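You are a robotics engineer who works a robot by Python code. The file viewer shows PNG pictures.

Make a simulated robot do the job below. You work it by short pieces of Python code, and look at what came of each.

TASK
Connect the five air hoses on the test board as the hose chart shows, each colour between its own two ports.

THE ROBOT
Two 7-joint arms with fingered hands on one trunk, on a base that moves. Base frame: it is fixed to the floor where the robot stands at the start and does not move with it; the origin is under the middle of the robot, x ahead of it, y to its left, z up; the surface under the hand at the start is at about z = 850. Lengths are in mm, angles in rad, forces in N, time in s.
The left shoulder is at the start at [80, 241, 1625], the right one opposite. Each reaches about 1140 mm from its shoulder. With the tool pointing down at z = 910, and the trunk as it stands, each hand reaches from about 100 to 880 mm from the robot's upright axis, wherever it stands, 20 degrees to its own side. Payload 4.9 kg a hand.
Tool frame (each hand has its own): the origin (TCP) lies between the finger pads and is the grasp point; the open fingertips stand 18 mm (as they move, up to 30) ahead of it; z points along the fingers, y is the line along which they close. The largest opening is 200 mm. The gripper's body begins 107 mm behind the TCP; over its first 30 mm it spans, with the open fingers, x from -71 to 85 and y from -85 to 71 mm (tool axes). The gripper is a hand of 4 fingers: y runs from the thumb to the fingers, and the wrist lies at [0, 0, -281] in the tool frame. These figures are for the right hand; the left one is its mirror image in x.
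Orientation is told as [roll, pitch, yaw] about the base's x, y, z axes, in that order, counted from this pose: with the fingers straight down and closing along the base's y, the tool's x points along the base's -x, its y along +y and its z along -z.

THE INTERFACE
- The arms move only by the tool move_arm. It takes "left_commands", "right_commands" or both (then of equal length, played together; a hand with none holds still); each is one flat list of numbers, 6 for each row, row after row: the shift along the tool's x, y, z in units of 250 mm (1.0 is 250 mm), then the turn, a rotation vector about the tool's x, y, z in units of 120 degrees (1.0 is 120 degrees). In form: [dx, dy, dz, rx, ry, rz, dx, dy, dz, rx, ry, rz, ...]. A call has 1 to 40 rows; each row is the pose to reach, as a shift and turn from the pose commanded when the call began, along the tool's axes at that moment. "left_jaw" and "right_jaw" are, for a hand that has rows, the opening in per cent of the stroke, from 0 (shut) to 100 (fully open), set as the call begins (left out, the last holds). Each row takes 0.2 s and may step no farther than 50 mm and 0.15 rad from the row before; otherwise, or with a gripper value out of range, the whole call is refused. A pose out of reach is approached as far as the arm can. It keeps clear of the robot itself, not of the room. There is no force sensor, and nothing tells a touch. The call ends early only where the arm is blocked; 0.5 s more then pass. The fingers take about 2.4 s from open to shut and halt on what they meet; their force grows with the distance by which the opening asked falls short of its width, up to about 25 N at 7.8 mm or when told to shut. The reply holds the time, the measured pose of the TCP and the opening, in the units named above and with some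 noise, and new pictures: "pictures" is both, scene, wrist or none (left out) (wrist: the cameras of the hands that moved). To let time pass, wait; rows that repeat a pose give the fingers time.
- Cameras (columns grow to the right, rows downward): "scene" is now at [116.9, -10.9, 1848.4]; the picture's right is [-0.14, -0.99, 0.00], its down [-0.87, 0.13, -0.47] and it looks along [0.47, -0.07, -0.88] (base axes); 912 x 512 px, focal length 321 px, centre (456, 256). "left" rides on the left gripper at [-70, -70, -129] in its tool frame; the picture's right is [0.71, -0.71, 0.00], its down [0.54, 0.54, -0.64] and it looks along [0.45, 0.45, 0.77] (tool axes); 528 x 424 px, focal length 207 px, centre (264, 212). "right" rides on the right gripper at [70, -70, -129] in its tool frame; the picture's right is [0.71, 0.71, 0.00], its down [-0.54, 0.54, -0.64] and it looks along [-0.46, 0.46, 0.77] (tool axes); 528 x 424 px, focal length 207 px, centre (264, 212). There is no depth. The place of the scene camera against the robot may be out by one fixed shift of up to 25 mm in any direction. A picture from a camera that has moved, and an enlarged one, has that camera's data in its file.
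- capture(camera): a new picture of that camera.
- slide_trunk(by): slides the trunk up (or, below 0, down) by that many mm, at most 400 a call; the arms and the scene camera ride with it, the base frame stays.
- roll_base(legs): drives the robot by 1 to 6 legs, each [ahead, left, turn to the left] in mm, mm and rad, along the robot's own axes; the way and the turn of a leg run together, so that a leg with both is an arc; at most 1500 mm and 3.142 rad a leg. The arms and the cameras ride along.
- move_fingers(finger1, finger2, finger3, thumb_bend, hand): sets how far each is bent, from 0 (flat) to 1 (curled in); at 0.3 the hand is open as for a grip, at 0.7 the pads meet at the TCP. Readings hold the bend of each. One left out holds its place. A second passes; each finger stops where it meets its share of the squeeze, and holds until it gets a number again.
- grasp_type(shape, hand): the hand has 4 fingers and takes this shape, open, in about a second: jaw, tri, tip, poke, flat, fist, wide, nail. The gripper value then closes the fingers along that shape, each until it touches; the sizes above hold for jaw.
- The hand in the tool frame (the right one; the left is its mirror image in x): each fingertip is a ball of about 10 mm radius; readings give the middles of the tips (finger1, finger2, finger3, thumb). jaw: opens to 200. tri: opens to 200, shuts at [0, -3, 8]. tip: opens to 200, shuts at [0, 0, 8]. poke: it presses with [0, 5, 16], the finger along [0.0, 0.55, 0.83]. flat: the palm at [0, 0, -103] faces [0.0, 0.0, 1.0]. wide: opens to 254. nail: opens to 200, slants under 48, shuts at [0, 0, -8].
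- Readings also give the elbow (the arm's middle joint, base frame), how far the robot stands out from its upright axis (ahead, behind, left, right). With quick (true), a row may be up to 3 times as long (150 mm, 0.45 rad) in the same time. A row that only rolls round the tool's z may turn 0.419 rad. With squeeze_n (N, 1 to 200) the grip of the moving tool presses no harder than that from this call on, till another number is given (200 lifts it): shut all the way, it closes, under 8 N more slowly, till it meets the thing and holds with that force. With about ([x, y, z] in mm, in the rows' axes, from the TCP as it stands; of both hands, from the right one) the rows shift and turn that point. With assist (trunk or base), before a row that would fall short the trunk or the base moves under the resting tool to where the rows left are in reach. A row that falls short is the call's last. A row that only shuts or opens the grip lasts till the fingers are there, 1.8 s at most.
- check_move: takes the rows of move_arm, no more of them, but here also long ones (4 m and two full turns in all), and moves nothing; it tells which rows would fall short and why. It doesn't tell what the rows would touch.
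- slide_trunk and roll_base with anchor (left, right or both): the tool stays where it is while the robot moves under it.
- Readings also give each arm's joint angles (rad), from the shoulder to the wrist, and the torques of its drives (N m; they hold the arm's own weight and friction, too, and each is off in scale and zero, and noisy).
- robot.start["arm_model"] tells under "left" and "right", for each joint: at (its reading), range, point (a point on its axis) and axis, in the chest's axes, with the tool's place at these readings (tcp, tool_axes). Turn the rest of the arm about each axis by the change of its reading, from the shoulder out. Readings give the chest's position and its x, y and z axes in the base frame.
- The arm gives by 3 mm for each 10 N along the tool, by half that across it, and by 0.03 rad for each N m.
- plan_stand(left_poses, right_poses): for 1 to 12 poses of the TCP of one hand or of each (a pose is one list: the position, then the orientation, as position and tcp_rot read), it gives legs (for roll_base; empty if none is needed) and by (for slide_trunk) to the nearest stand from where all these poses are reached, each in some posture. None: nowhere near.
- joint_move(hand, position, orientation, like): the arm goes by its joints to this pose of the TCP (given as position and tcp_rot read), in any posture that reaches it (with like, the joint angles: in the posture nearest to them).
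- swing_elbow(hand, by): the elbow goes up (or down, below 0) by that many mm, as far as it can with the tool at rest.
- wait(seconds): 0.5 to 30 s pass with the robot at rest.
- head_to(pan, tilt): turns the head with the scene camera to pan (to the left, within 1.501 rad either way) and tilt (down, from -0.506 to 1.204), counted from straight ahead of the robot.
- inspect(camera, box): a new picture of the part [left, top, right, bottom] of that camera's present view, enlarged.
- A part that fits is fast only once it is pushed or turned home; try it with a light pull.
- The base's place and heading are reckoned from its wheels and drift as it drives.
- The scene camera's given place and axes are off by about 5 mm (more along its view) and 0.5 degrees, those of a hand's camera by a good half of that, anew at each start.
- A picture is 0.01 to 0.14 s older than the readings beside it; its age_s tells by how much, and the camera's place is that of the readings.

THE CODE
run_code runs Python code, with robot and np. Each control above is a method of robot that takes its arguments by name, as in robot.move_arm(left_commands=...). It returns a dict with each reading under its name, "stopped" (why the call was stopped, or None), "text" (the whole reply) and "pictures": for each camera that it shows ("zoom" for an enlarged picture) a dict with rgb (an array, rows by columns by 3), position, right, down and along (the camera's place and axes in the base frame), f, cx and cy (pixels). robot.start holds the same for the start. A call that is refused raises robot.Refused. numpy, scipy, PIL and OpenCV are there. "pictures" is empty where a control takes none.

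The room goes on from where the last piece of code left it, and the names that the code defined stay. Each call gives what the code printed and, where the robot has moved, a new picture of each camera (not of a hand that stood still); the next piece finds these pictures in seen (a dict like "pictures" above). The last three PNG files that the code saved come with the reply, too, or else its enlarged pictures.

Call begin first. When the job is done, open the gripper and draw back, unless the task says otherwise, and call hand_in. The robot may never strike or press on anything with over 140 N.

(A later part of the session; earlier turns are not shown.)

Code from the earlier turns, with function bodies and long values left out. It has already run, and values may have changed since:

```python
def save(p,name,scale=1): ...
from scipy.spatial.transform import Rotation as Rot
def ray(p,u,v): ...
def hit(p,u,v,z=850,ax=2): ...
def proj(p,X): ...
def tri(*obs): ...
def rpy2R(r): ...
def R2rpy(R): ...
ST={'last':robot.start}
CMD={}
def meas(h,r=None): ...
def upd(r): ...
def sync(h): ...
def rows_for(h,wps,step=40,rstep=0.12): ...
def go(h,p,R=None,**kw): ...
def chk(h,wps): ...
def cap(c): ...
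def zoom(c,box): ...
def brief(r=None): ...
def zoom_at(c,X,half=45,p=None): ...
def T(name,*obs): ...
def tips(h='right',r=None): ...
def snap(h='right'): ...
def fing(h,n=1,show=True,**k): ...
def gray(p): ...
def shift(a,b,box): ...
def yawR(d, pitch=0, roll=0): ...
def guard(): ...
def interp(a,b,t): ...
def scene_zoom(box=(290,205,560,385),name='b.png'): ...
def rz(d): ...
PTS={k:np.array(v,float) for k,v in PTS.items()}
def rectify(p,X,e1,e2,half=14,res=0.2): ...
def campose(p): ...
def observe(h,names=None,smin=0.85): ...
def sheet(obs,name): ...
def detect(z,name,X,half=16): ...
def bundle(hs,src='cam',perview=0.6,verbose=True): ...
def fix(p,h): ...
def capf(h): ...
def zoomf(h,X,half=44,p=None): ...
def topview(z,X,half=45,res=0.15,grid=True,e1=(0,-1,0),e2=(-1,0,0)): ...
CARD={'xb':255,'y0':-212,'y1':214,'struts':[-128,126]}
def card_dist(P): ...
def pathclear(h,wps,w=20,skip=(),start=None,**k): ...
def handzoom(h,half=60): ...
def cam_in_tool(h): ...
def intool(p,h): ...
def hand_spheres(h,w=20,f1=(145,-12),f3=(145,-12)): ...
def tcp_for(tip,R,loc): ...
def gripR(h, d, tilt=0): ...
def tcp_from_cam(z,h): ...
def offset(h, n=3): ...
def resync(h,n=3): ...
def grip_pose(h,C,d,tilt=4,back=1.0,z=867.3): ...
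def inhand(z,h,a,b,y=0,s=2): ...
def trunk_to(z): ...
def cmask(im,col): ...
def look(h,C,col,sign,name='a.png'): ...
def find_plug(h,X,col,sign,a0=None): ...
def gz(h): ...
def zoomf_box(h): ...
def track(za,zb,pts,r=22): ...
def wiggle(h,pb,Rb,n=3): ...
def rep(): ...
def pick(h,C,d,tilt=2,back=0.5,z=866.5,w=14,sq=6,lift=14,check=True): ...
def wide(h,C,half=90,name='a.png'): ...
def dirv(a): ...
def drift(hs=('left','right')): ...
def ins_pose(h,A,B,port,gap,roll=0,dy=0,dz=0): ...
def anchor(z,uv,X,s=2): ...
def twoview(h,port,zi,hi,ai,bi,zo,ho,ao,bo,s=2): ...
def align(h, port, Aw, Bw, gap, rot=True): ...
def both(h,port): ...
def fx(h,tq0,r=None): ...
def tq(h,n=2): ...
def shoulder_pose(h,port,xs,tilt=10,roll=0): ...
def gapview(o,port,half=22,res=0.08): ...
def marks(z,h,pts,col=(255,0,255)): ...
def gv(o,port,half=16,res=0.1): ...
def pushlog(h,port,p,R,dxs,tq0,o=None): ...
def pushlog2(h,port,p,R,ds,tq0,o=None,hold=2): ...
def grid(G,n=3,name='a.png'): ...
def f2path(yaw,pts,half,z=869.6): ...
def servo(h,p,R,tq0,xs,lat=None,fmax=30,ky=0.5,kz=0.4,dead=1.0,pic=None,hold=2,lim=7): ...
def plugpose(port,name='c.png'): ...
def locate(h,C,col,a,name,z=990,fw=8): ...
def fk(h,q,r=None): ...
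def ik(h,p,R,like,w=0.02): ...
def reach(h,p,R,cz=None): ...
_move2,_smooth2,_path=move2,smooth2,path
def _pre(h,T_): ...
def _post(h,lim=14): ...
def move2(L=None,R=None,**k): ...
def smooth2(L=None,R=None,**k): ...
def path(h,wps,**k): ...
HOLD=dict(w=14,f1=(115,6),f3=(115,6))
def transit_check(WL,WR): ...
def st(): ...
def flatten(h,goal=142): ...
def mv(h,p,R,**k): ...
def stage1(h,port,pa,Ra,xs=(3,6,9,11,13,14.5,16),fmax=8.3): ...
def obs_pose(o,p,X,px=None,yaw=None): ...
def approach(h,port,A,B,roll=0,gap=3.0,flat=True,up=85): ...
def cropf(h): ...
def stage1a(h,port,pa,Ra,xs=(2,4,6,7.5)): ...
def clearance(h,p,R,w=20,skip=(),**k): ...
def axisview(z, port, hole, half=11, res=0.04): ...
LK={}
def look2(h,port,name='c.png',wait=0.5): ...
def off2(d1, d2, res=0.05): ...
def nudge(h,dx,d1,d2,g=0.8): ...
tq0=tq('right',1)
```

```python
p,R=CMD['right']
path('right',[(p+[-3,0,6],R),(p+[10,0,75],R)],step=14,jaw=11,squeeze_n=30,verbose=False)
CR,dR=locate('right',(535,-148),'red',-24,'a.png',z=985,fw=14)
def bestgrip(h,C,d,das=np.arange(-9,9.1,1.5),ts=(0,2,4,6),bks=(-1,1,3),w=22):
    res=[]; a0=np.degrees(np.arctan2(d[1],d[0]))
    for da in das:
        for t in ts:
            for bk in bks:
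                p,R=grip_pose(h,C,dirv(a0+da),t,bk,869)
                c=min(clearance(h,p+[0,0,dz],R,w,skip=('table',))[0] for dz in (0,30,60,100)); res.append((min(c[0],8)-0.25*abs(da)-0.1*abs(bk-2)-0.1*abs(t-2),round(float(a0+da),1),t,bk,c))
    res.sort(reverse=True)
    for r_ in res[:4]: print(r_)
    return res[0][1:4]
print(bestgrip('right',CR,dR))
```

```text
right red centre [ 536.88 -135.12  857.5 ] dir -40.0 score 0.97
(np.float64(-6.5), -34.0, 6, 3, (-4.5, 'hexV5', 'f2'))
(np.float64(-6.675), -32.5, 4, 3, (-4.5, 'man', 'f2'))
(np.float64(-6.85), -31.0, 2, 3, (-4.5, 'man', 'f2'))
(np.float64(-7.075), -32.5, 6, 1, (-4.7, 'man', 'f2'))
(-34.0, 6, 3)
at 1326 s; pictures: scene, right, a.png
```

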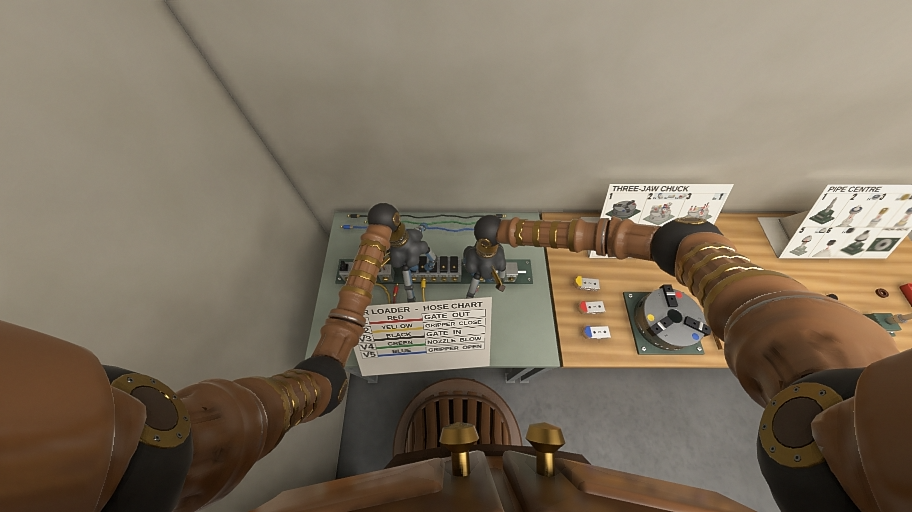

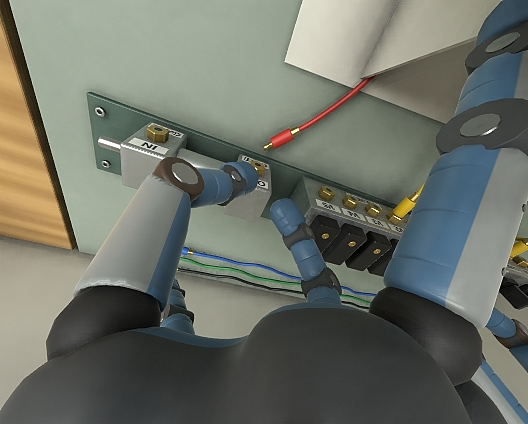

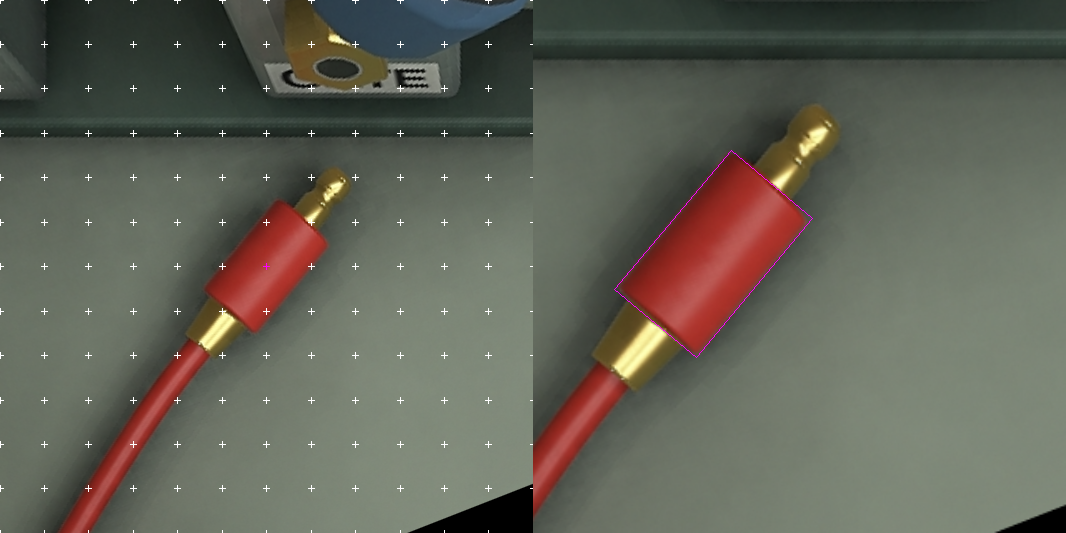

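```python
s=zoom('scene',(330,270,530,390)); save(s,'a.png',1.5)
zr=capf('right'); zl=capf('left')
save(dict(rgb=np.hstack([topview(zl,np.array([450,30,853.]),220,0.6,grid=False),topview(zr,np.array([450,30,853.]),220,0.6,grid=False)])),'b.png')
print(s['rgb'].shape)
```

```text
(512, 912, 3)
at 1326 s; pictures: a.png, b.png
```

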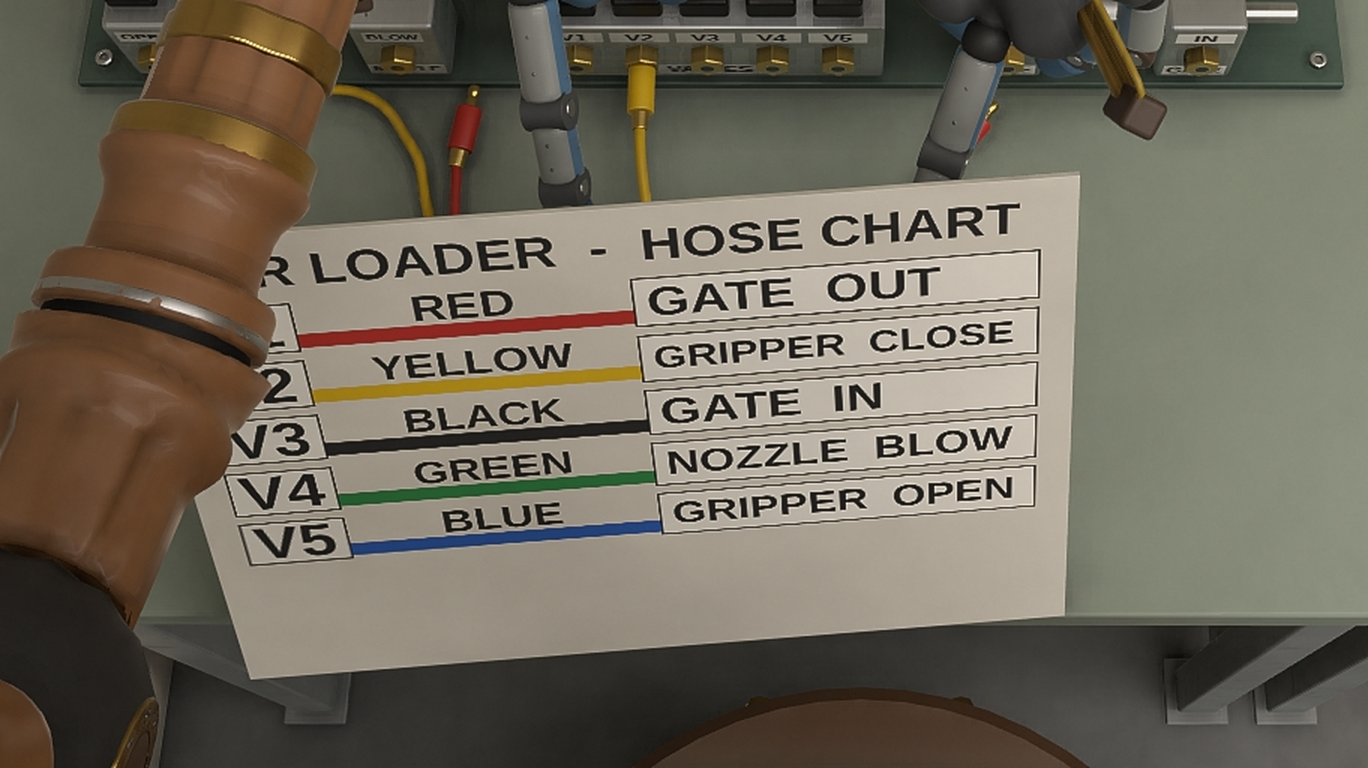

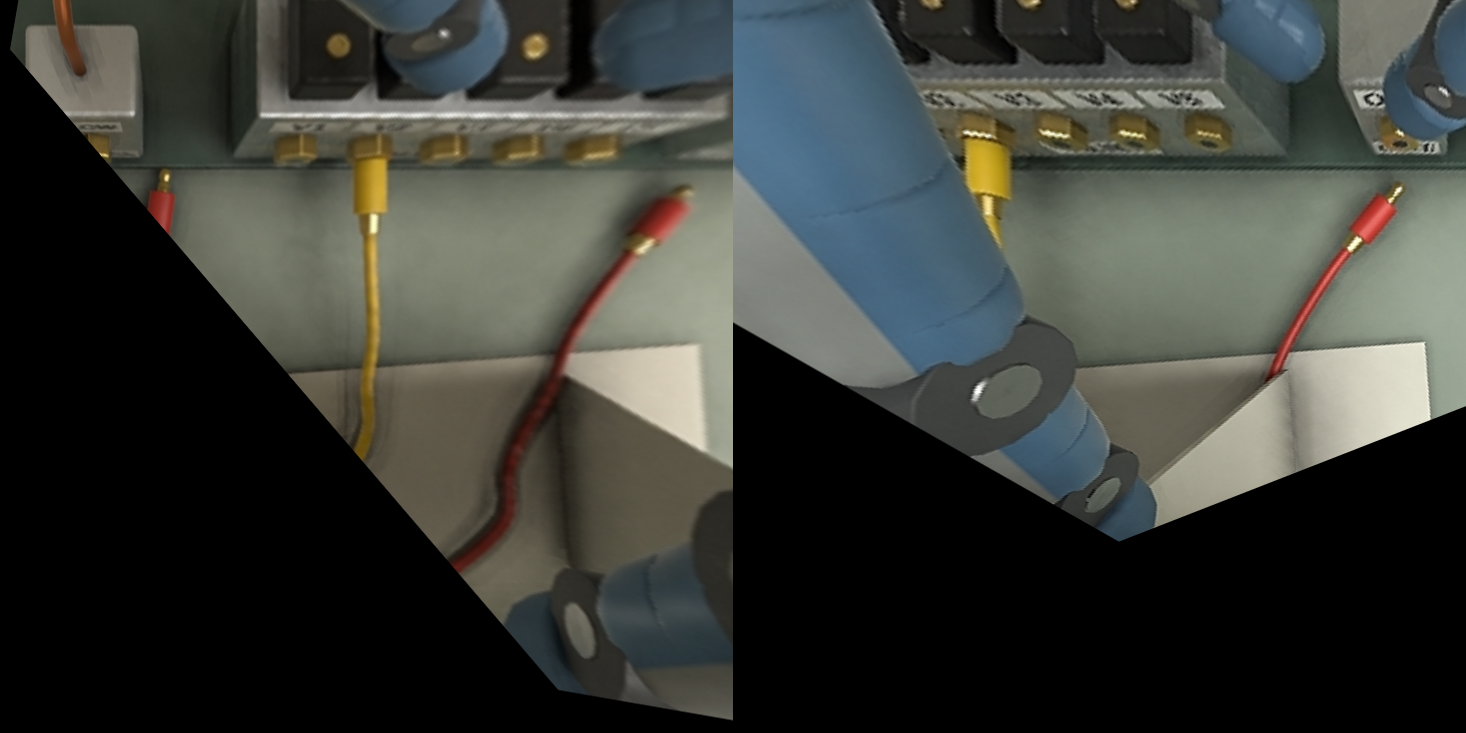

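```python
CARD.update(o=np.array([464.,-165.]),yaw=4.3)
def card_dist(P):
    c,s_=np.cos(np.radians(CARD['yaw'])),np.sin(np.radians(CARD['yaw'])); D_=P[:,:2]-CARD['o']; A_=D_@[c,s_]; B_=D_@[-s_,c]; Z=P[:,2]
    a=np.array([-194,850.]); b=np.array([-41,1118.]); Q=np.c_[A_,Z]
    t=np.clip((Q-a)@(b-a)/((b-a)@(b-a)),0,1); d=np.linalg.norm(Q-(a+t[:,None]*(b-a)),axis=1)-3
    dy=np.maximum(np.maximum(-B_,B_-420),0); D=np.hypot(np.maximum(d,0),dy)
    for ys in (83,335):
        e=(A_-(-8-0.3*(Z-853)))*0.96; e=np.maximum(np.maximum(e,Z-1070),0)
        D=np.minimum(D,np.hypot(e,np.maximum(np.abs(B_-ys)-3,0)))
    return D
def handstate(h):
    ft=np.array(ST['last'][h+'_fingertips']); k={}
    for n,i in (('f1',0),('f3',2)): k[n]=(145,-12) if abs(ft[i][0])>132 else (115,6)
    return dict(w=max(8,abs(ft[1][1]-ft[3][1])-18),**k)
SAFE=dict(on=True,lim=-3.5,card=2.0)
def _pre(h,T_,start=None):
    if T_ is None: return
    R_=CMD[h][1] if T_[1] is None else T_[1]; d=reach(h,T_[0],R_)
    if d>846: raise RuntimeError('%s reach %.0f'%(h,d))
    if SAFE['on']:
        st_=start or CMD[h]; hs=handstate(h); c0={n:d for d,n,m in clearance(h,*st_,skip=('table',),**hs)}
        for d,n,m in pathclear(h,[(T_[0],R_)],skip=('table',),start=st_,**hs):
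            if d<(SAFE['card'] if n=='card' else SAFE['lim']) and d<c0[n]-0.7: raise RuntimeError('%s would touch %s with %s (%.1f)'%(h,n,m,d))
def path(h,wps,**k):
    s_=CMD[h]
    for w in wps: _pre(h,w,s_); s_=(np.array(w[0],float),s_[1] if w[1] is None else w[1])
    r=_path(h,wps,**k); _post(h,24); return r
for h in ('left','right'): print(handstate(h),clearance(h,*CMD[h],**handstate(h))[:3])
print(hit(s,1080/1.5,173/1.5,1116),hit(s,1064/1.5,615/1.5,852),hit(s,250/1.5,678/1.5,852))
```

```text
{'w': np.float64(22.299999999999997), 'f1': (145, -12), 'f3': (145, -12)} [(34.1, 'coil', 'th'), (53.1, 'card', 'f1'), (54.6, 'man', 'th')]
{'w': np.float64(24.200000000000003), 'f1': (145, -12), 'f3': (145, -12)} [(-0.6, 'card', 'f1'), (42.4, 'cylO', 'f2'), (53.3, 'coil', 'f2')]
[ 418.48 -181.35 1116.  ] [ 267.89 -191.4   852.  ] [237.61 231.35 852.  ]
at 1326 s; pictures: none, as the robot has not moved
```

```python
p,R=CMD['right']; mv('right',p+[15,-25,10],R,verbose=False)
S,nm=hand_spheres('right',22); print([(n,np.round(s_)) for s_,n in zip(S,nm) if n in('cam',)], sorted(set(nm)))
for a in (-60,-70,-80,-90,-100):
    print('a',a)
    for x in (480,490,500,510,520):
        row=[]
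        for y in (-130,-150,-170,-190,-210,-230):
            p,R=grip_pose('right',np.array([x,y,857.5]),dirv(a),2,1,869)
            c=min(clearance('right',p+[0,0,dz],R,22,skip=('table',))[0] for dz in (0,40)); row.append('%5.0f %-4s'%(c[0],c[2]))
        print(x,' '.join(row))
```

```text
[(np.str_('cam'), array([  70.,  -70., -135.,   24.]))] [np.str_('cam'), np.str_('f1'), np.str_('f2'), np.str_('f3'), np.str_('neck'), np.str_('palm'), np.str_('th'), np.str_('wrist')]
a -60
480   -21 cam    -22 cam    -23 cam    -24 cam    -16 cam      3 f1  
490   -15 cam    -13 cam    -15 cam    -16 cam    -13 cam      4 f1  
500   -14 cam    -11 f3      -8 f3      -9 f1     -11 f1       5 f1  
510   -12 cam    -12 f3     -12 f3      -8 f2     -11 f1       4 f2  
520   -12 f3     -12 f3     -13 f2     -13 f2     -13 f2      -5 f2  
a -70
480   -22 cam    -15 cam    -16 cam    -18 cam    -19 cam    -12 cam 
490   -23 cam    -11 cam     -8 cam     -9 cam    -10 cam     -6 cam 
500   -21 cam    -10 cam     -6 f2      -7 f2      -2 cam     -2 f1  
510   -11 cam     -6 cam    -12 f2     -11 f2      -5 f2      -0 f2  
520   -11 f3     -11 f3     -13 f2     -13 f2      -9 f2      -9 f2  
a -80
480    -8 cam    -24 cam     -7 cam     -8 cam    -10 cam    -11 cam 
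490    -8 cam    -22 cam     -6 cam      0 cam     -1 cam     -2 cam 
500    -4 cam    -12 cam     -8 f2      -2 f2       6 f2       6 f2  
510     3 cam    -11 f2     -12 f2     -11 f2      -3 f2      -3 f2  
520     4 f2     -13 f2     -13 f2     -13 f2     -12 f2     -12 f2  
a -90
480     6 cam    -14 cam    -18 cam      1 cam      2 cam      0 cam 
490     8 cam     -7 cam     -9 cam      4 cam     10 cam      9 cam 
500    -0 f2      -8 f2      -8 f2      -0 f2       4 f2       4 f2  
510    -6 f2     -12 f2     -12 f2      -6 f2      -5 f2      -5 f2  
520    -6 f2     -13 f2     -13 f2     -13 f2     -13 f2     -13 f2  
a -100
480     9 f2       3 cam     -6 cam     -1 cam     14 cam     14 cam 
490     1 f2      -2 f2       2 f2       7 cam     14 f2       8 f2  
500    -3 f2      -8 f2      -2 f2       5 f2       5 f2      -1 f2  
510   -12 f2     -12 f2     -12 f2      -4 f2      -4 f2      -7 f2  
520   -13 f2     -13 f2     -13 f2     -12 f2     -12 f2     -12 f2
at 1328 s; pictures: scene, right
```

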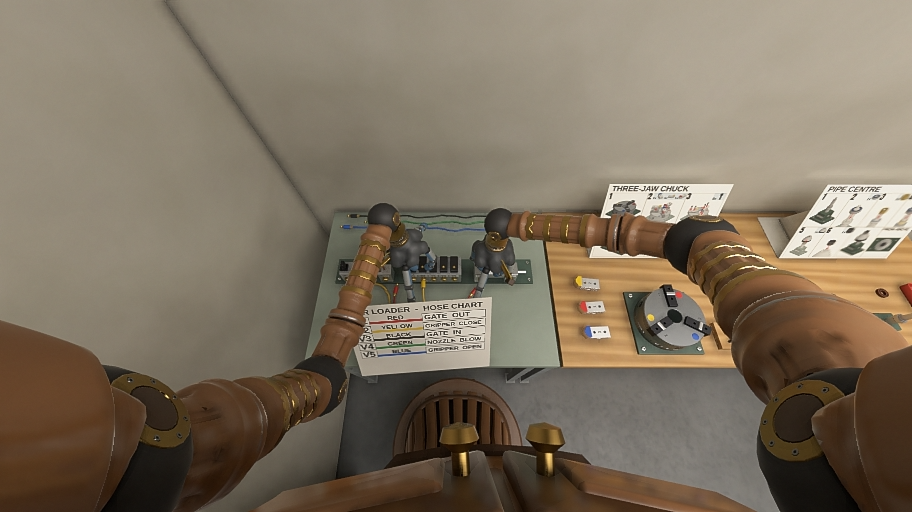

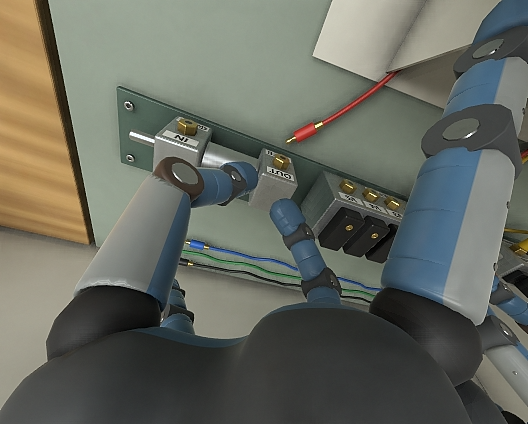

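```python
def grip_pose2(h,C,a,t,bk,ro,z):
    d=dirv(a); R=Rot.from_rotvec(d*np.radians(ro)).as_matrix()@gripR(h,d,t); p=np.array(C,float)-bk*d; p[2]=z-8+abs(np.sin(np.radians(ro)))*15
    return p-R@[0,0,8],R
def bestgrip(h,C,d,das=np.arange(-16,16.1,2),ts=(0,3,6),bks=(-2,2,6),ros=(-6,-3,0,3,6),w=20,cap_=6):
    res=[]; a0=np.degrees(np.arctan2(d[1],d[0]))
    for da in das:
        for t in ts:
            for bk in bks:
                for ro in ros:
                    p,R=grip_pose2(h,np.array(C)-bk*np.array(d),a0+da,t,0,ro,869)
                    c=min(clearance(h,p+[0,0,dz],R,w,skip=('table',))[0] for dz in (0,45)); res.append((round(min(c[0],cap_)-0.25*abs(da)-0.1*abs(bk-2)-0.1*abs(t-2)-0.5*abs(ro),1),round(float(a0+da),1),t,bk,ro,c))
    res.sort(reverse=True)
    for r_ in res[:5]: print(r_)
    return res[0][1:5]
import time; t0=time.time(); print(bestgrip('right',CR,dR)); print(time.time()-t0)
```

```text
(np.float64(-4.9), -34.0, 6, 6, 3, (-1.1, 'hexV5', 'f2'))
(np.float64(-5.3), -36.0, 6, 6, 6, (-0.5, 'man', 'f2'))
(np.float64(-5.5), -36.0, 6, 6, 3, (-2.2, 'man', 'f2'))
(np.float64(-6.1), -34.0, 3, 6, 3, (-2.6, 'man', 'f2'))
(np.float64(-6.4), -34.0, 3, 6, 0, (-4.4, 'hexV5', 'f2'))
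(-34.0, 6, 6, 3)
4.585253715515137
at 1328 s; pictures: none, as the robot has not moved
```

```python
p,R=grip_pose2('right',CR-5*dR,-34.5,5,0,3,866.0)
mv('right',(585,-165,1010),yawR(-24),verbose=False); mv('right',(585,-140,1010),R,verbose=False,right_jaw=10); mv('right',p+[12,-3,110],R,hold=1,verbose=False)
upd(robot.wait(seconds=0.6)); CR,dR,im=find_plug('right',CR,'red',1,a0=-40)
p,R=grip_pose2('right',CR-5*dR,-34.5,5,0,3,866.0)
mv('right',p+[0,0,25],R,hold=2,verbose=False); resync('right',3); tq0=tq('right',1)
SAFE['lim']=-6
for dz in (14,8,4): mv('right',p+[0,0,dz],R,step=3,hold=1); print(np.round(fx('right',tq0),1)); tips('right')
save(gz('right'),'b.png')
```

```text
Traceback (most recent call last):
  File "code163", line 3, in <module>
    mv('right',(585,-165,1010),yawR(-24),verbose=False); mv('right',(585,-140,1010),R,verbose=False,right_jaw=10); mv('right',p+[12,-3,110],R,hold=1,verbose=False)
                                                                                                                   ~~^^^^^^^^^^^^^^^^^^^^^^^^^^^^^^^^^^^^^^^^^^^^^^
  File "code138", line 7, in mv
    def mv(h,p,R,**k): return move2(**{'L' if h=='left' else 'R':(p,R)},**k)
                              ~~~~~^^^^^^^^^^^^^^^^^^^^^^^^^^^^^^^^^^^^^^^^^
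  File "code131", line 15, in move2
    _pre('left',L); _pre('right',R); r=_move2(L,R,**k)
                    ~~~~^^^^^^^^^^^
  File "code160", line 24, in _pre
    if d<(SAFE['card'] if n=='card' else SAFE['lim']) and d<c0[n]-0.7: raise RuntimeError('%s would touch %s with %s (%.1f)'%(h,n,m,d))
                                                                       ^^^^^^^^^^^^^^^^^^^^^^^^^^^^^^^^^^^^^^^^^^^^^^^^^^^^^^^^^^^^^^^^
RuntimeError: right would touch card with cam (-8.5)
at 1329 s; pictures: scene, right
```

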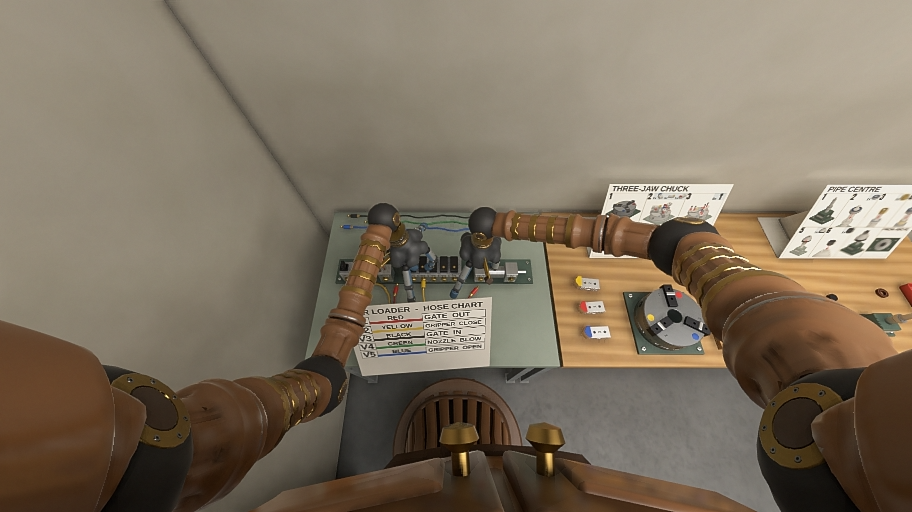

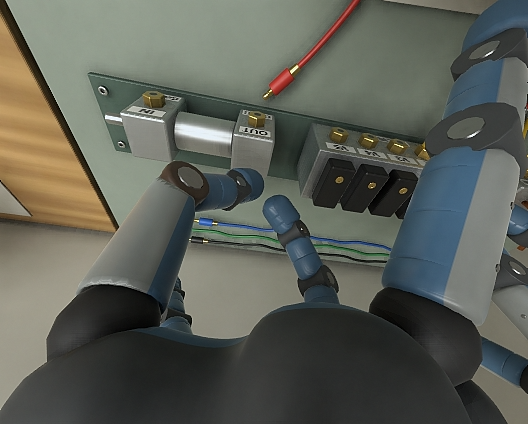

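```python
upd(robot.wait(seconds=0.5)); CR,dR,im=find_plug('right',CR,'red',1,a0=-40)
p,R=grip_pose2('right',CR-5*dR,-34.5,5,0,3,866.0)
W=[(p+[28,-4,95],R),(p+[5,-2,55],R),(p+[0,0,25],R)]; print(pathclear('right',W,20,skip=('table',)))
SAFE['lim']=-6
for w in W: mv('right',*w,hold=1,verbose=False)
resync('right',3); tq0=tq('right',1)
for dz in (14,8,4): mv('right',p+[0,0,dz],R,step=3,hold=1); print(np.round(fx('right',tq0),1)); tips('right')
save(gz('right'),'b.png')
```

```text
right red centre [ 536.25 -135.25  857.5 ] dir -39.5 score 1.0
[(0.7, 'coil', 'f2'), (2.2, 'man', 'f2'), (3.9, 'card', 'f1'), (11.6, 'cylO', 'f2')]
right at [ 532.  -131.4  880. ] err [ 0.42  0.62 -0.74] rerr [3. 4. 4.] elbow [349.4, -421.6, 1414.9] q [ 0.49  0.73 -2.05  1.21  0.68 -0.96  0.27]
[ 0.6 -0.  -2.1]
tip 20.4 [0.0, 0.66, 0.0, 0.66] [[145.8, -0.1, -12.6], [-0.5, 18.9, 8.7], [-145.5, 0.1, -13.0], [-0.3, -20.1, 8.3]]
Traceback (most recent call last):
  File "code164", line 8, in <module>
    for dz in (14,8,4): mv('right',p+[0,0,dz],R,step=3,hold=1); print(np.round(fx('right',tq0),1)); tips('right')
                        ~~^^^^^^^^^^^^^^^^^^^^^^^^^^^^^^^^^^^^
  File "code138", line 7, in mv
    def mv(h,p,R,**k): return move2(**{'L' if h=='left' else 'R':(p,R)},**k)
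                              ~~~~~^^^^^^^^^^^^^^^^^^^^^^^^^^^^^^^^^^^^^^^^^
  File "code131", line 15, in move2
    _pre('left',L); _pre('right',R); r=_move2(L,R,**k)
                    ~~~~^^^^^^^^^^^
  File "code160", line 24, in _pre
    if d<(SAFE['card'] if n=='card' else SAFE['lim']) and d<c0[n]-0.7: raise RuntimeError('%s would touch %s with %s (%.1f)'%(h,n,m,d))
                                                                       ^^^^^^^^^^^^^^^^^^^^^^^^^^^^^^^^^^^^^^^^^^^^^^^^^^^^^^^^^^^^^^^^
RuntimeError: right would touch card with f1 (1.2)
at 1336 s; pictures: scene, right, 1875_zoom.png
```

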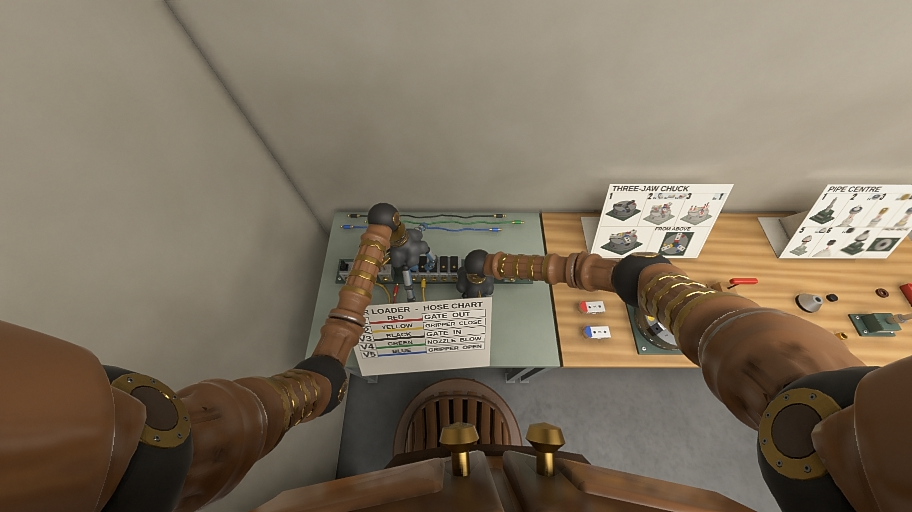

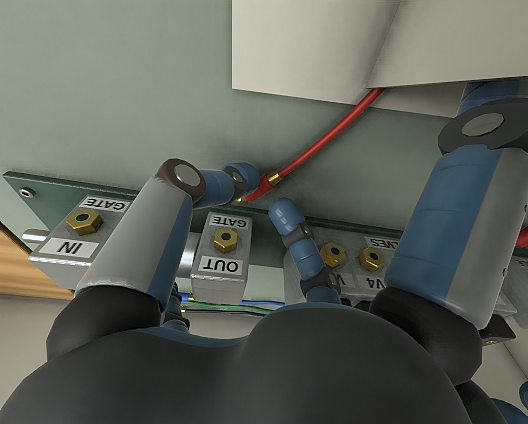

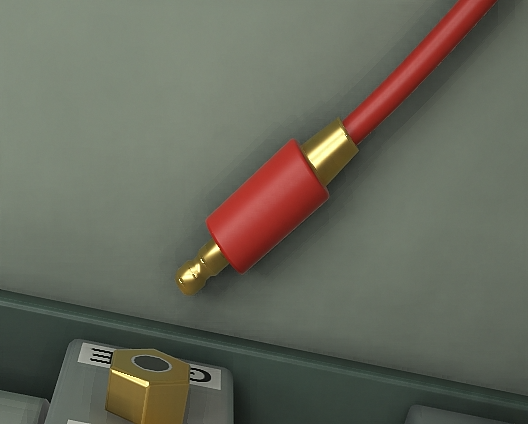

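```python
SAFE['card']=-3
for dz in (8,4,0): mv('right',p+[0,0,dz],R,step=3,hold=1); print(np.round(fx('right',tq0),1)); tips('right')
save(gz('right'),'a.png')
go('right',p,R,jaw=0,hold=6,squeeze_n=6,verbose=False); tips('right')
wd=ST['last']['right_gripper_width']; assert 8.5<wd<15.5
path('right',[(p+[0,0,9],R),(p+[0,0,30],R)],step=5,hold=1); tips('right')
zr=gz('right'); save(zr,'b.png',2); SAFE.update(lim=-3.5,card=2)
```

```text
right at [ 532.3 -131.4  874.1] err [ 0.72  0.62 -0.64] rerr [2. 6. 3.] elbow [345.4, -418.8, 1408.9] q [ 0.48  0.72 -2.04  1.18  0.68 -0.94  0.27]
[ 0.1 -0.2 -2. ]
tip 20.4 [0.0, 0.66, 0.0, 0.66] [[145.8, -0.1, -12.6], [-0.5, 18.9, 8.7], [-145.5, 0.1, -13.0], [-0.3, -20.1, 8.3]]
right at [ 532.9 -131.2  870.7] err [ 1.32  0.82 -0.04] rerr [1. 4. 3.] elbow [345.6, -414.5, 1410.8] q [ 0.48  0.72 -2.04  1.17  0.68 -0.93  0.26]
[ 1.   1.  -7.6]
tip 20.7 [0.0, 0.66, 0.0, 0.66] [[145.8, -0.1, -12.6], [-0.5, 18.9, 8.7], [-145.5, 0.1, -13.0], [-0.7, -18.9, 7.4]]
right at [ 531.2 -132.1  870.4] err [-0.38 -0.08  3.66] rerr [-4. 10.  6.] elbow [347.9, -412.4, 1408.5] q [ 0.47  0.72 -2.03  1.16  0.68 -0.94  0.26]
[  2.4   3.4 -15.2]
tip 19.9 [0.0, 0.66, 0.0, 0.66] [[145.8, -0.1, -12.6], [-0.5, 18.9, 8.7], [-145.5, 0.1, -13.0], [0.1, -18.1, 7.2]]
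tip 13.2 [0.16, 0.68, 0.18, 0.67] [[131.2, -0.4, -2.4], [0.1, 14.6, 8.1], [-128.2, -0.3, -0.2], [-0.1, -13.5, 6.8]]
right at [ 532.1 -131.3  895.5] err [ 0.52  0.72 -1.24] rerr [3. 4. 6.] w 13.1 t 1341.9
tip 13.1 [0.25, 0.68, 0.25, 0.67] [[116.4, 0.2, 5.1], [0.1, 14.6, 8.1], [-115.4, 0.2, 5.6], [-0.1, -13.5, 6.8]]
at 1342 s; pictures: scene, right, a.png, b.png
```

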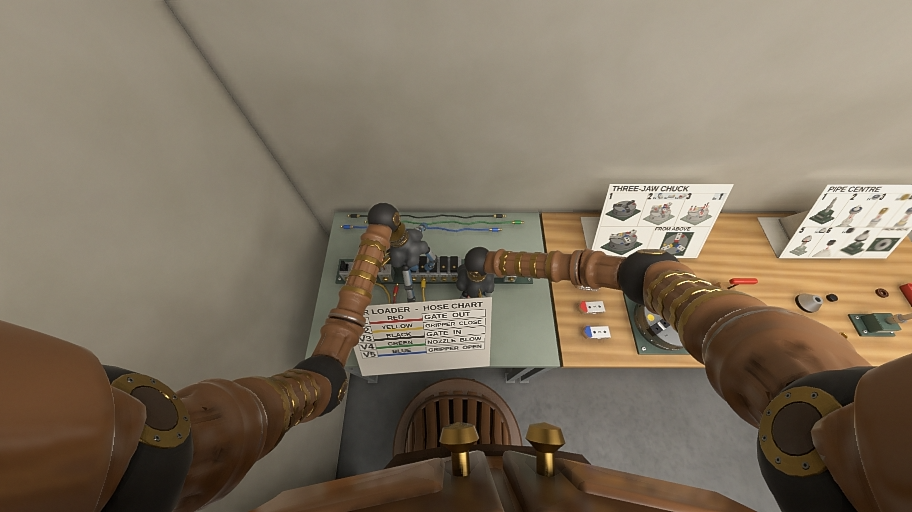

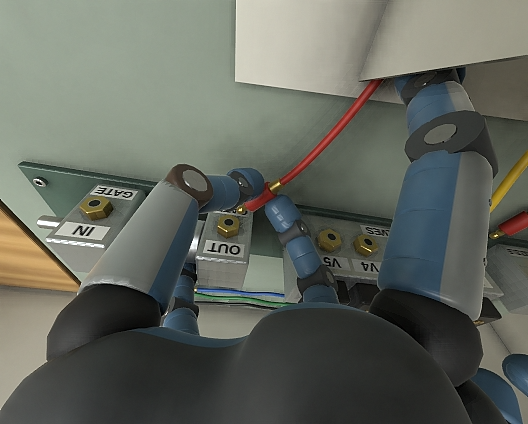

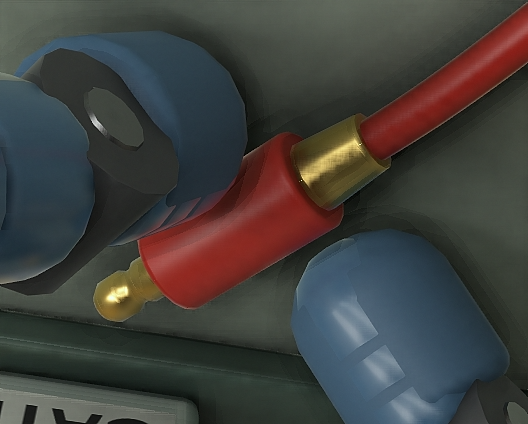

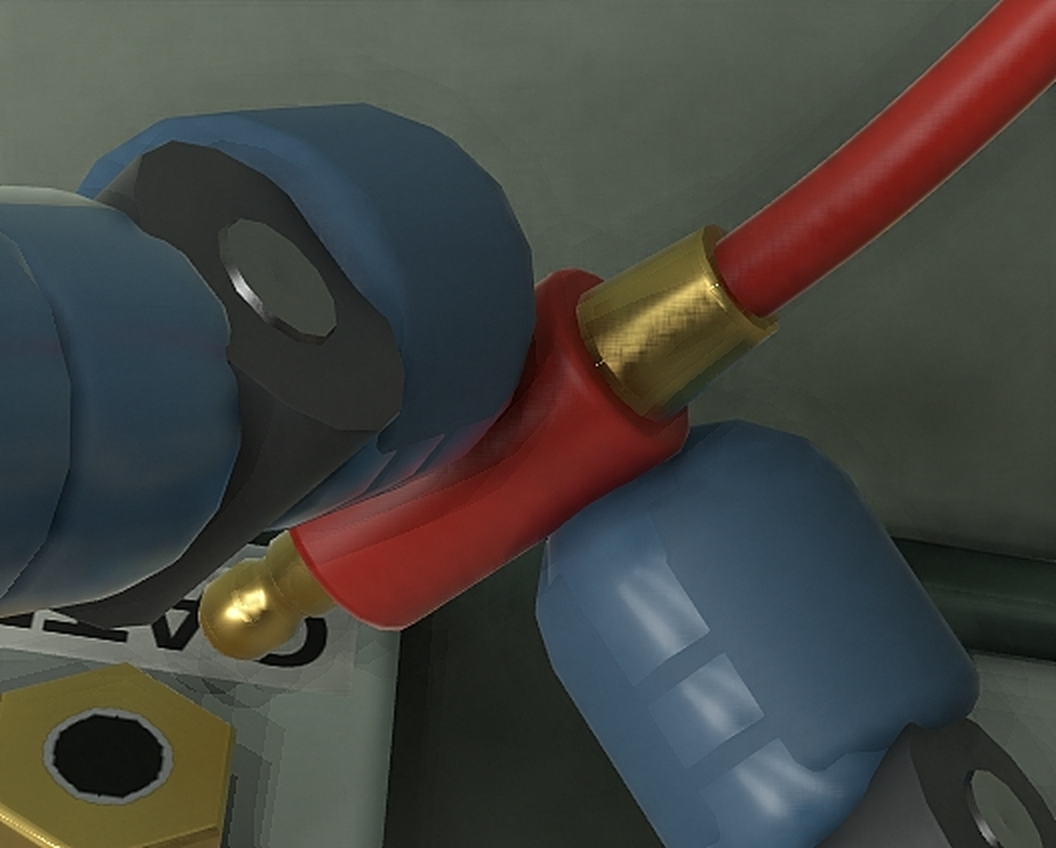

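```python
AR,BR=inhand(zr,'right',(250,610),(740,272))
pl,Rl=obs_pose('left',(560,270,1020),PTS['V2']-[20,0,0])
WR=[(p+[8,-2,62],R),(np.array([548,-120,965.]),yawR(-28)),(np.array([540,50,960.]),yawR(0))]
WL=[(np.array([570,130,1040.]),Rl),(np.array([565,200,1040.]),Rl),(pl,Rl)]
print(pathclear('right',WR,**HOLD)); print(pathclear('left',WL,22))
```

```text
right A [-30.36   0.    16.2 ] B [19.42  0.    8.5 ] len 50.4 nipple-up deg -8.8
[(-4.3, 'barrel', 'f3'), (1.5, 'card', 'f1'), (2.4, 'cylO', 'f3'), (2.7, 'coil', 'f2')]
[(33.2, 'jaws', 'th'), (34.1, 'coil', 'th'), (39.1, 'card', 'f1'), (43.4, 'tube', 'th')]
at 1342 s; pictures: none, as the robot has not moved
```

```python
SAFE['card']=0
WR[0]=(p+[5,-1,62],R)
for wl,wr in zip(WL,WR): smooth2(L=wl,R=wr,vmax=22,wmax=0.09); st()
SAFE['card']=2
upd(robot.wait(seconds=0.5)); zr=gz('right'); pm,Rm=meas('right'); zo=zoomf('left',pm+Rm@[0,0,20],44); save(zr,'a.png',2); save(zo,'b.png',2); tips('right')
```

```text
L [569.7, 130.7, 1038.8] 22.8 elb [152.2, 198.1, 1318.1] [ 0.84  0.1  -0.85  1.59  0.31 -1.66 -1.59] | R [536.1, -132.3, 928.2] 13.1 [ 0.55  0.8  -2.07  1.36  0.69 -1.04  0.31]
L [564.7, 200.5, 1038.0] 22.8 elb [155.2, 206.4, 1319.5] [ 0.92  0.11 -0.78  1.58  0.31 -1.69 -1.73] | R [547.4, -119.7, 965.7] 13.1 [ 0.49  0.87 -2.01  1.37  0.88 -1.11  0.12]
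L [558.7, 271.0, 1019.1] 22.8 elb [154.4, 230.9, 1317.6] [ 1.02  0.15 -0.78  1.5   0.33 -1.66 -1.85] | R [538.7, 51.0, 960.8] 13.1 [ 0.    0.88 -1.87  1.08  1.01 -1.05 -0.23]
tip 13.1 [0.25, 0.69, 0.26, 0.67] [[116.4, 0.2, 5.1], [0.8, 13.9, 6.8], [-115.4, 0.2, 5.6], [-0.1, -13.5, 6.8]]
at 1350 s; pictures: scene, right, left, a.png, b.png
```

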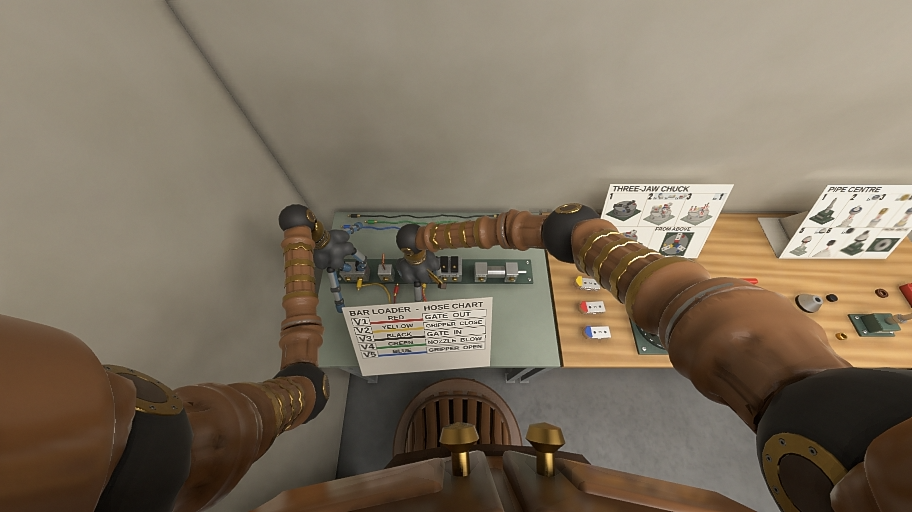

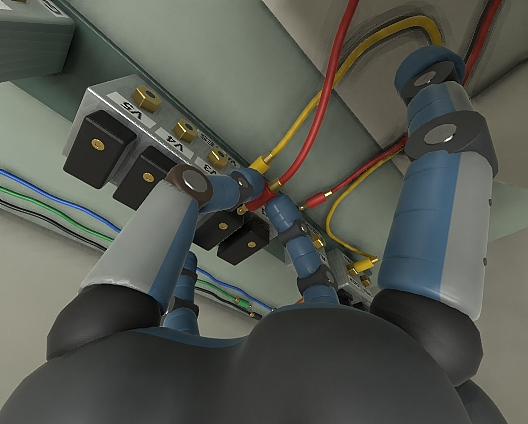

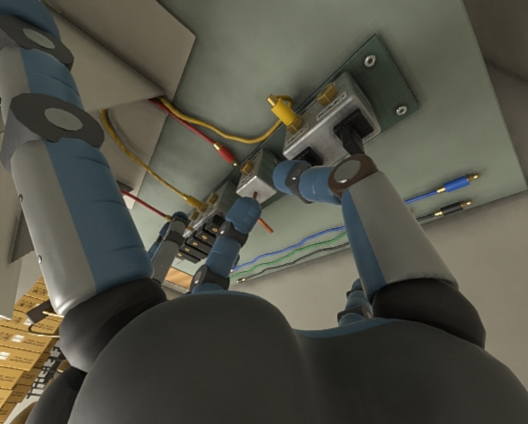

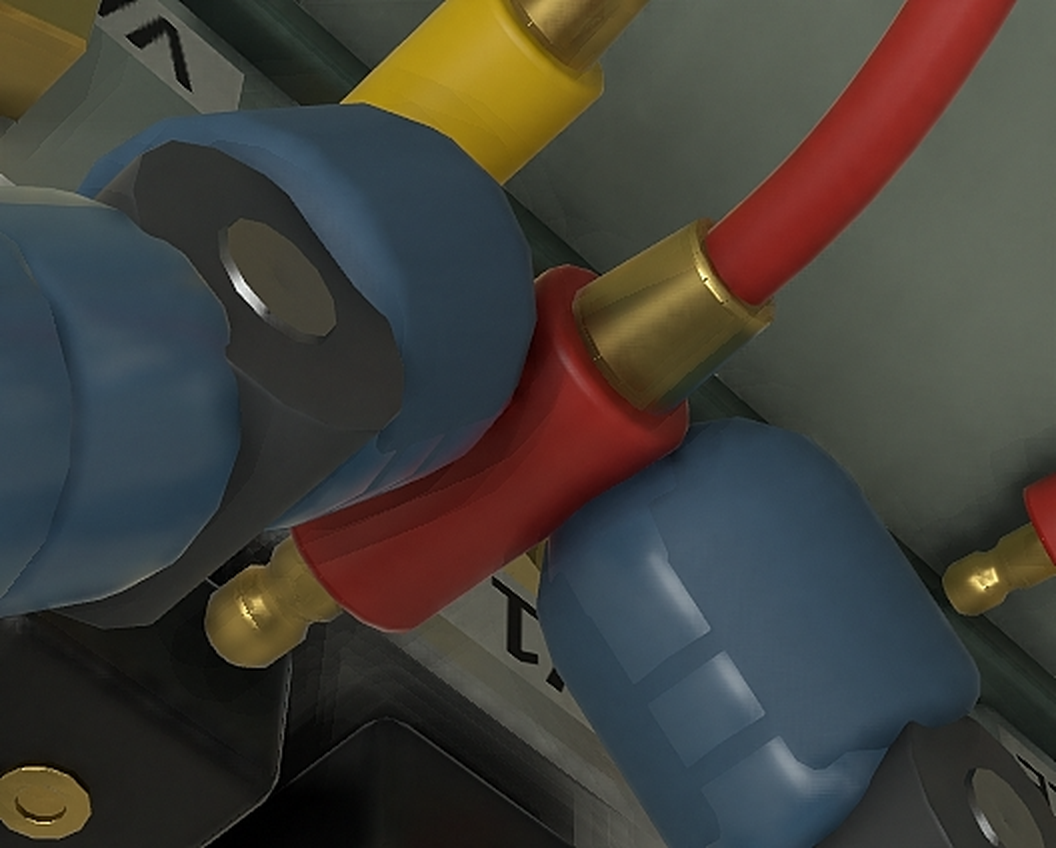

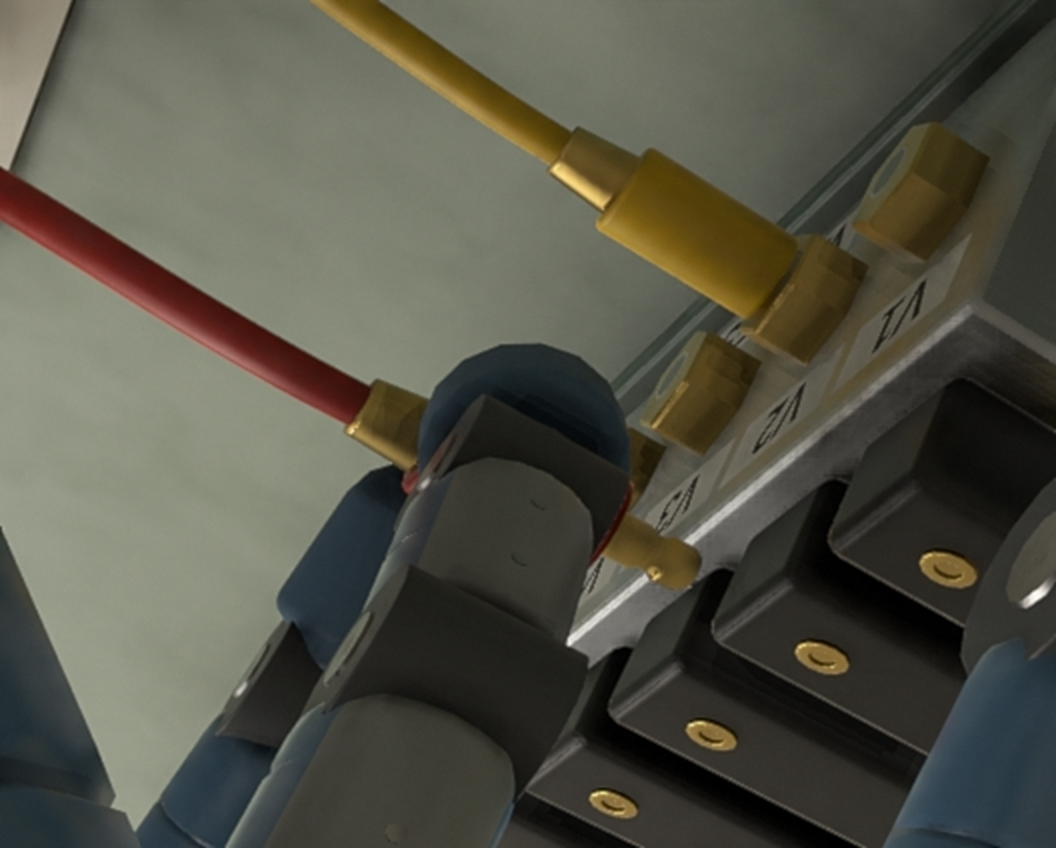

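```python
def intool2(h,zi,ai,bi,zo,ao,bo,s=2):
    Aw,e1=tri((zi,ai[0]/s,ai[1]/s),(zo,ao[0]/s,ao[1]/s)); Bw,e2=tri((zi,bi[0]/s,bi[1]/s),(zo,bo[0]/s,bo[1]/s))
    pt,Rt=tcp_from_cam(zi,h); A=Rt.T@(Aw-pt); B=Rt.T@(Bw-pt); print('A',A,e1,'B',B,e2,np.linalg.norm(A-B)); return A,B
A,B=intool2('right',zr,(255,615),(738,268),zo,(675,564),(362,404))
for t in (0,3,6):
    for z in (921,917): print(t,z,clearance('right',(540,50,z),yawR(0,pitch=-t),**HOLD)[:3])
```

```text
A [-26.47  -1.6   11.91] [0.9, 0.9] B [20.28  0.15  9.56] [1.1, 1.1] 46.844239280873104
0 921 [(-1.0, 'man', 'f3'), (-0.4, 'coil', 'f3'), (2.2, 'plugV2', 'f2')]
0 917 [(-2.9, 'man', 'f3'), (-1.0, 'coil', 'f3'), (-0.2, 'plugV2', 'f2')]
3 921 [(-0.7, 'man', 'f3'), (0.1, 'coil', 'f3'), (2.2, 'plugV2', 'f2')]
3 917 [(-1.3, 'coil', 'f3'), (-1.2, 'man', 'f3'), (-0.2, 'plugV2', 'f2')]
6 921 [(0.1, 'coil', 'f3'), (1.5, 'man', 'f3'), (2.3, 'plugV2', 'f2')]
6 917 [(-1.3, 'coil', 'f3'), (-0.5, 'man', 'f3'), (-0.2, 'plugV2', 'f2')]
at 1350 s; pictures: none, as the robot has not moved
```

```python
R=yawR(1.5,pitch=-4.5); p=np.array([540,50.2,911.0])-R@[0,-0.6,10.6]
SAFE['lim']=-5
smooth2(R=(p+[0,0,12],R),vmax=10); resync('right',2); mv('right',p+[0,0,3],R,step=3,hold=1); tq0=tq('right',1)
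G=[np.asarray(gz('right')['rgb'])]; H=[np.asarray(zoomf('left',PTS['V2']+[-20,0,8],44)['rgb'])]
for dz in (0,-2,-4):
    go('right',p+[0,0,dz],R,step=1,hold=2,squeeze_n=3,verbose=False); print(dz,meas('right')[0]-p,np.round(fx('right',tq0),1)); tips('right')
    G.append(np.asarray(gz('right')['rgb'])); H.append(np.asarray(zoomf('left',PTS['V2']+[-20,0,8],44)['rgb']))
grid(G,2,'a.png'); grid(H,2,'b.png')
```

```text
right at [539.9  50.  924.4] err [ 0.75 -0.8  -0.17] rerr [ 1. -1.  2.] elbow [400.8, -267.1, 1451.7] q [-0.04  0.84 -1.88  1.01  0.92 -0.97 -0.21]
0 [-0.15 -2.   -0.27] [ 0.6 -0.6 -2. ]
tip 10.6 [0.16, 0.68, 0.17, 0.68] [[130.4, 0.1, -1.1], [0.8, 15.0, 7.7], [-129.8, 0.2, -1.0], [0.0, -14.7, 7.6]]
-2 [-0.45 -0.8   0.03] [ 0.4  0.  -3.9]
tip 10.9 [0.16, 0.68, 0.16, 0.68] [[130.7, 0.0, -2.3], [0.8, 15.0, 7.7], [-131.0, 0.3, -1.3], [0.0, -14.7, 7.6]]
-4 [-0.85 -0.2  -2.67] [ 1.7  0.6 -7.3]
tip 12.3 [0.15, 0.68, 0.16, 0.68] [[132.5, 0.4, -1.8], [1.0, 15.1, 7.2], [-131.0, 0.3, -1.3], [0.0, -14.7, 7.6]]
at 1358 s; pictures: scene, right, a.png, b.png
```

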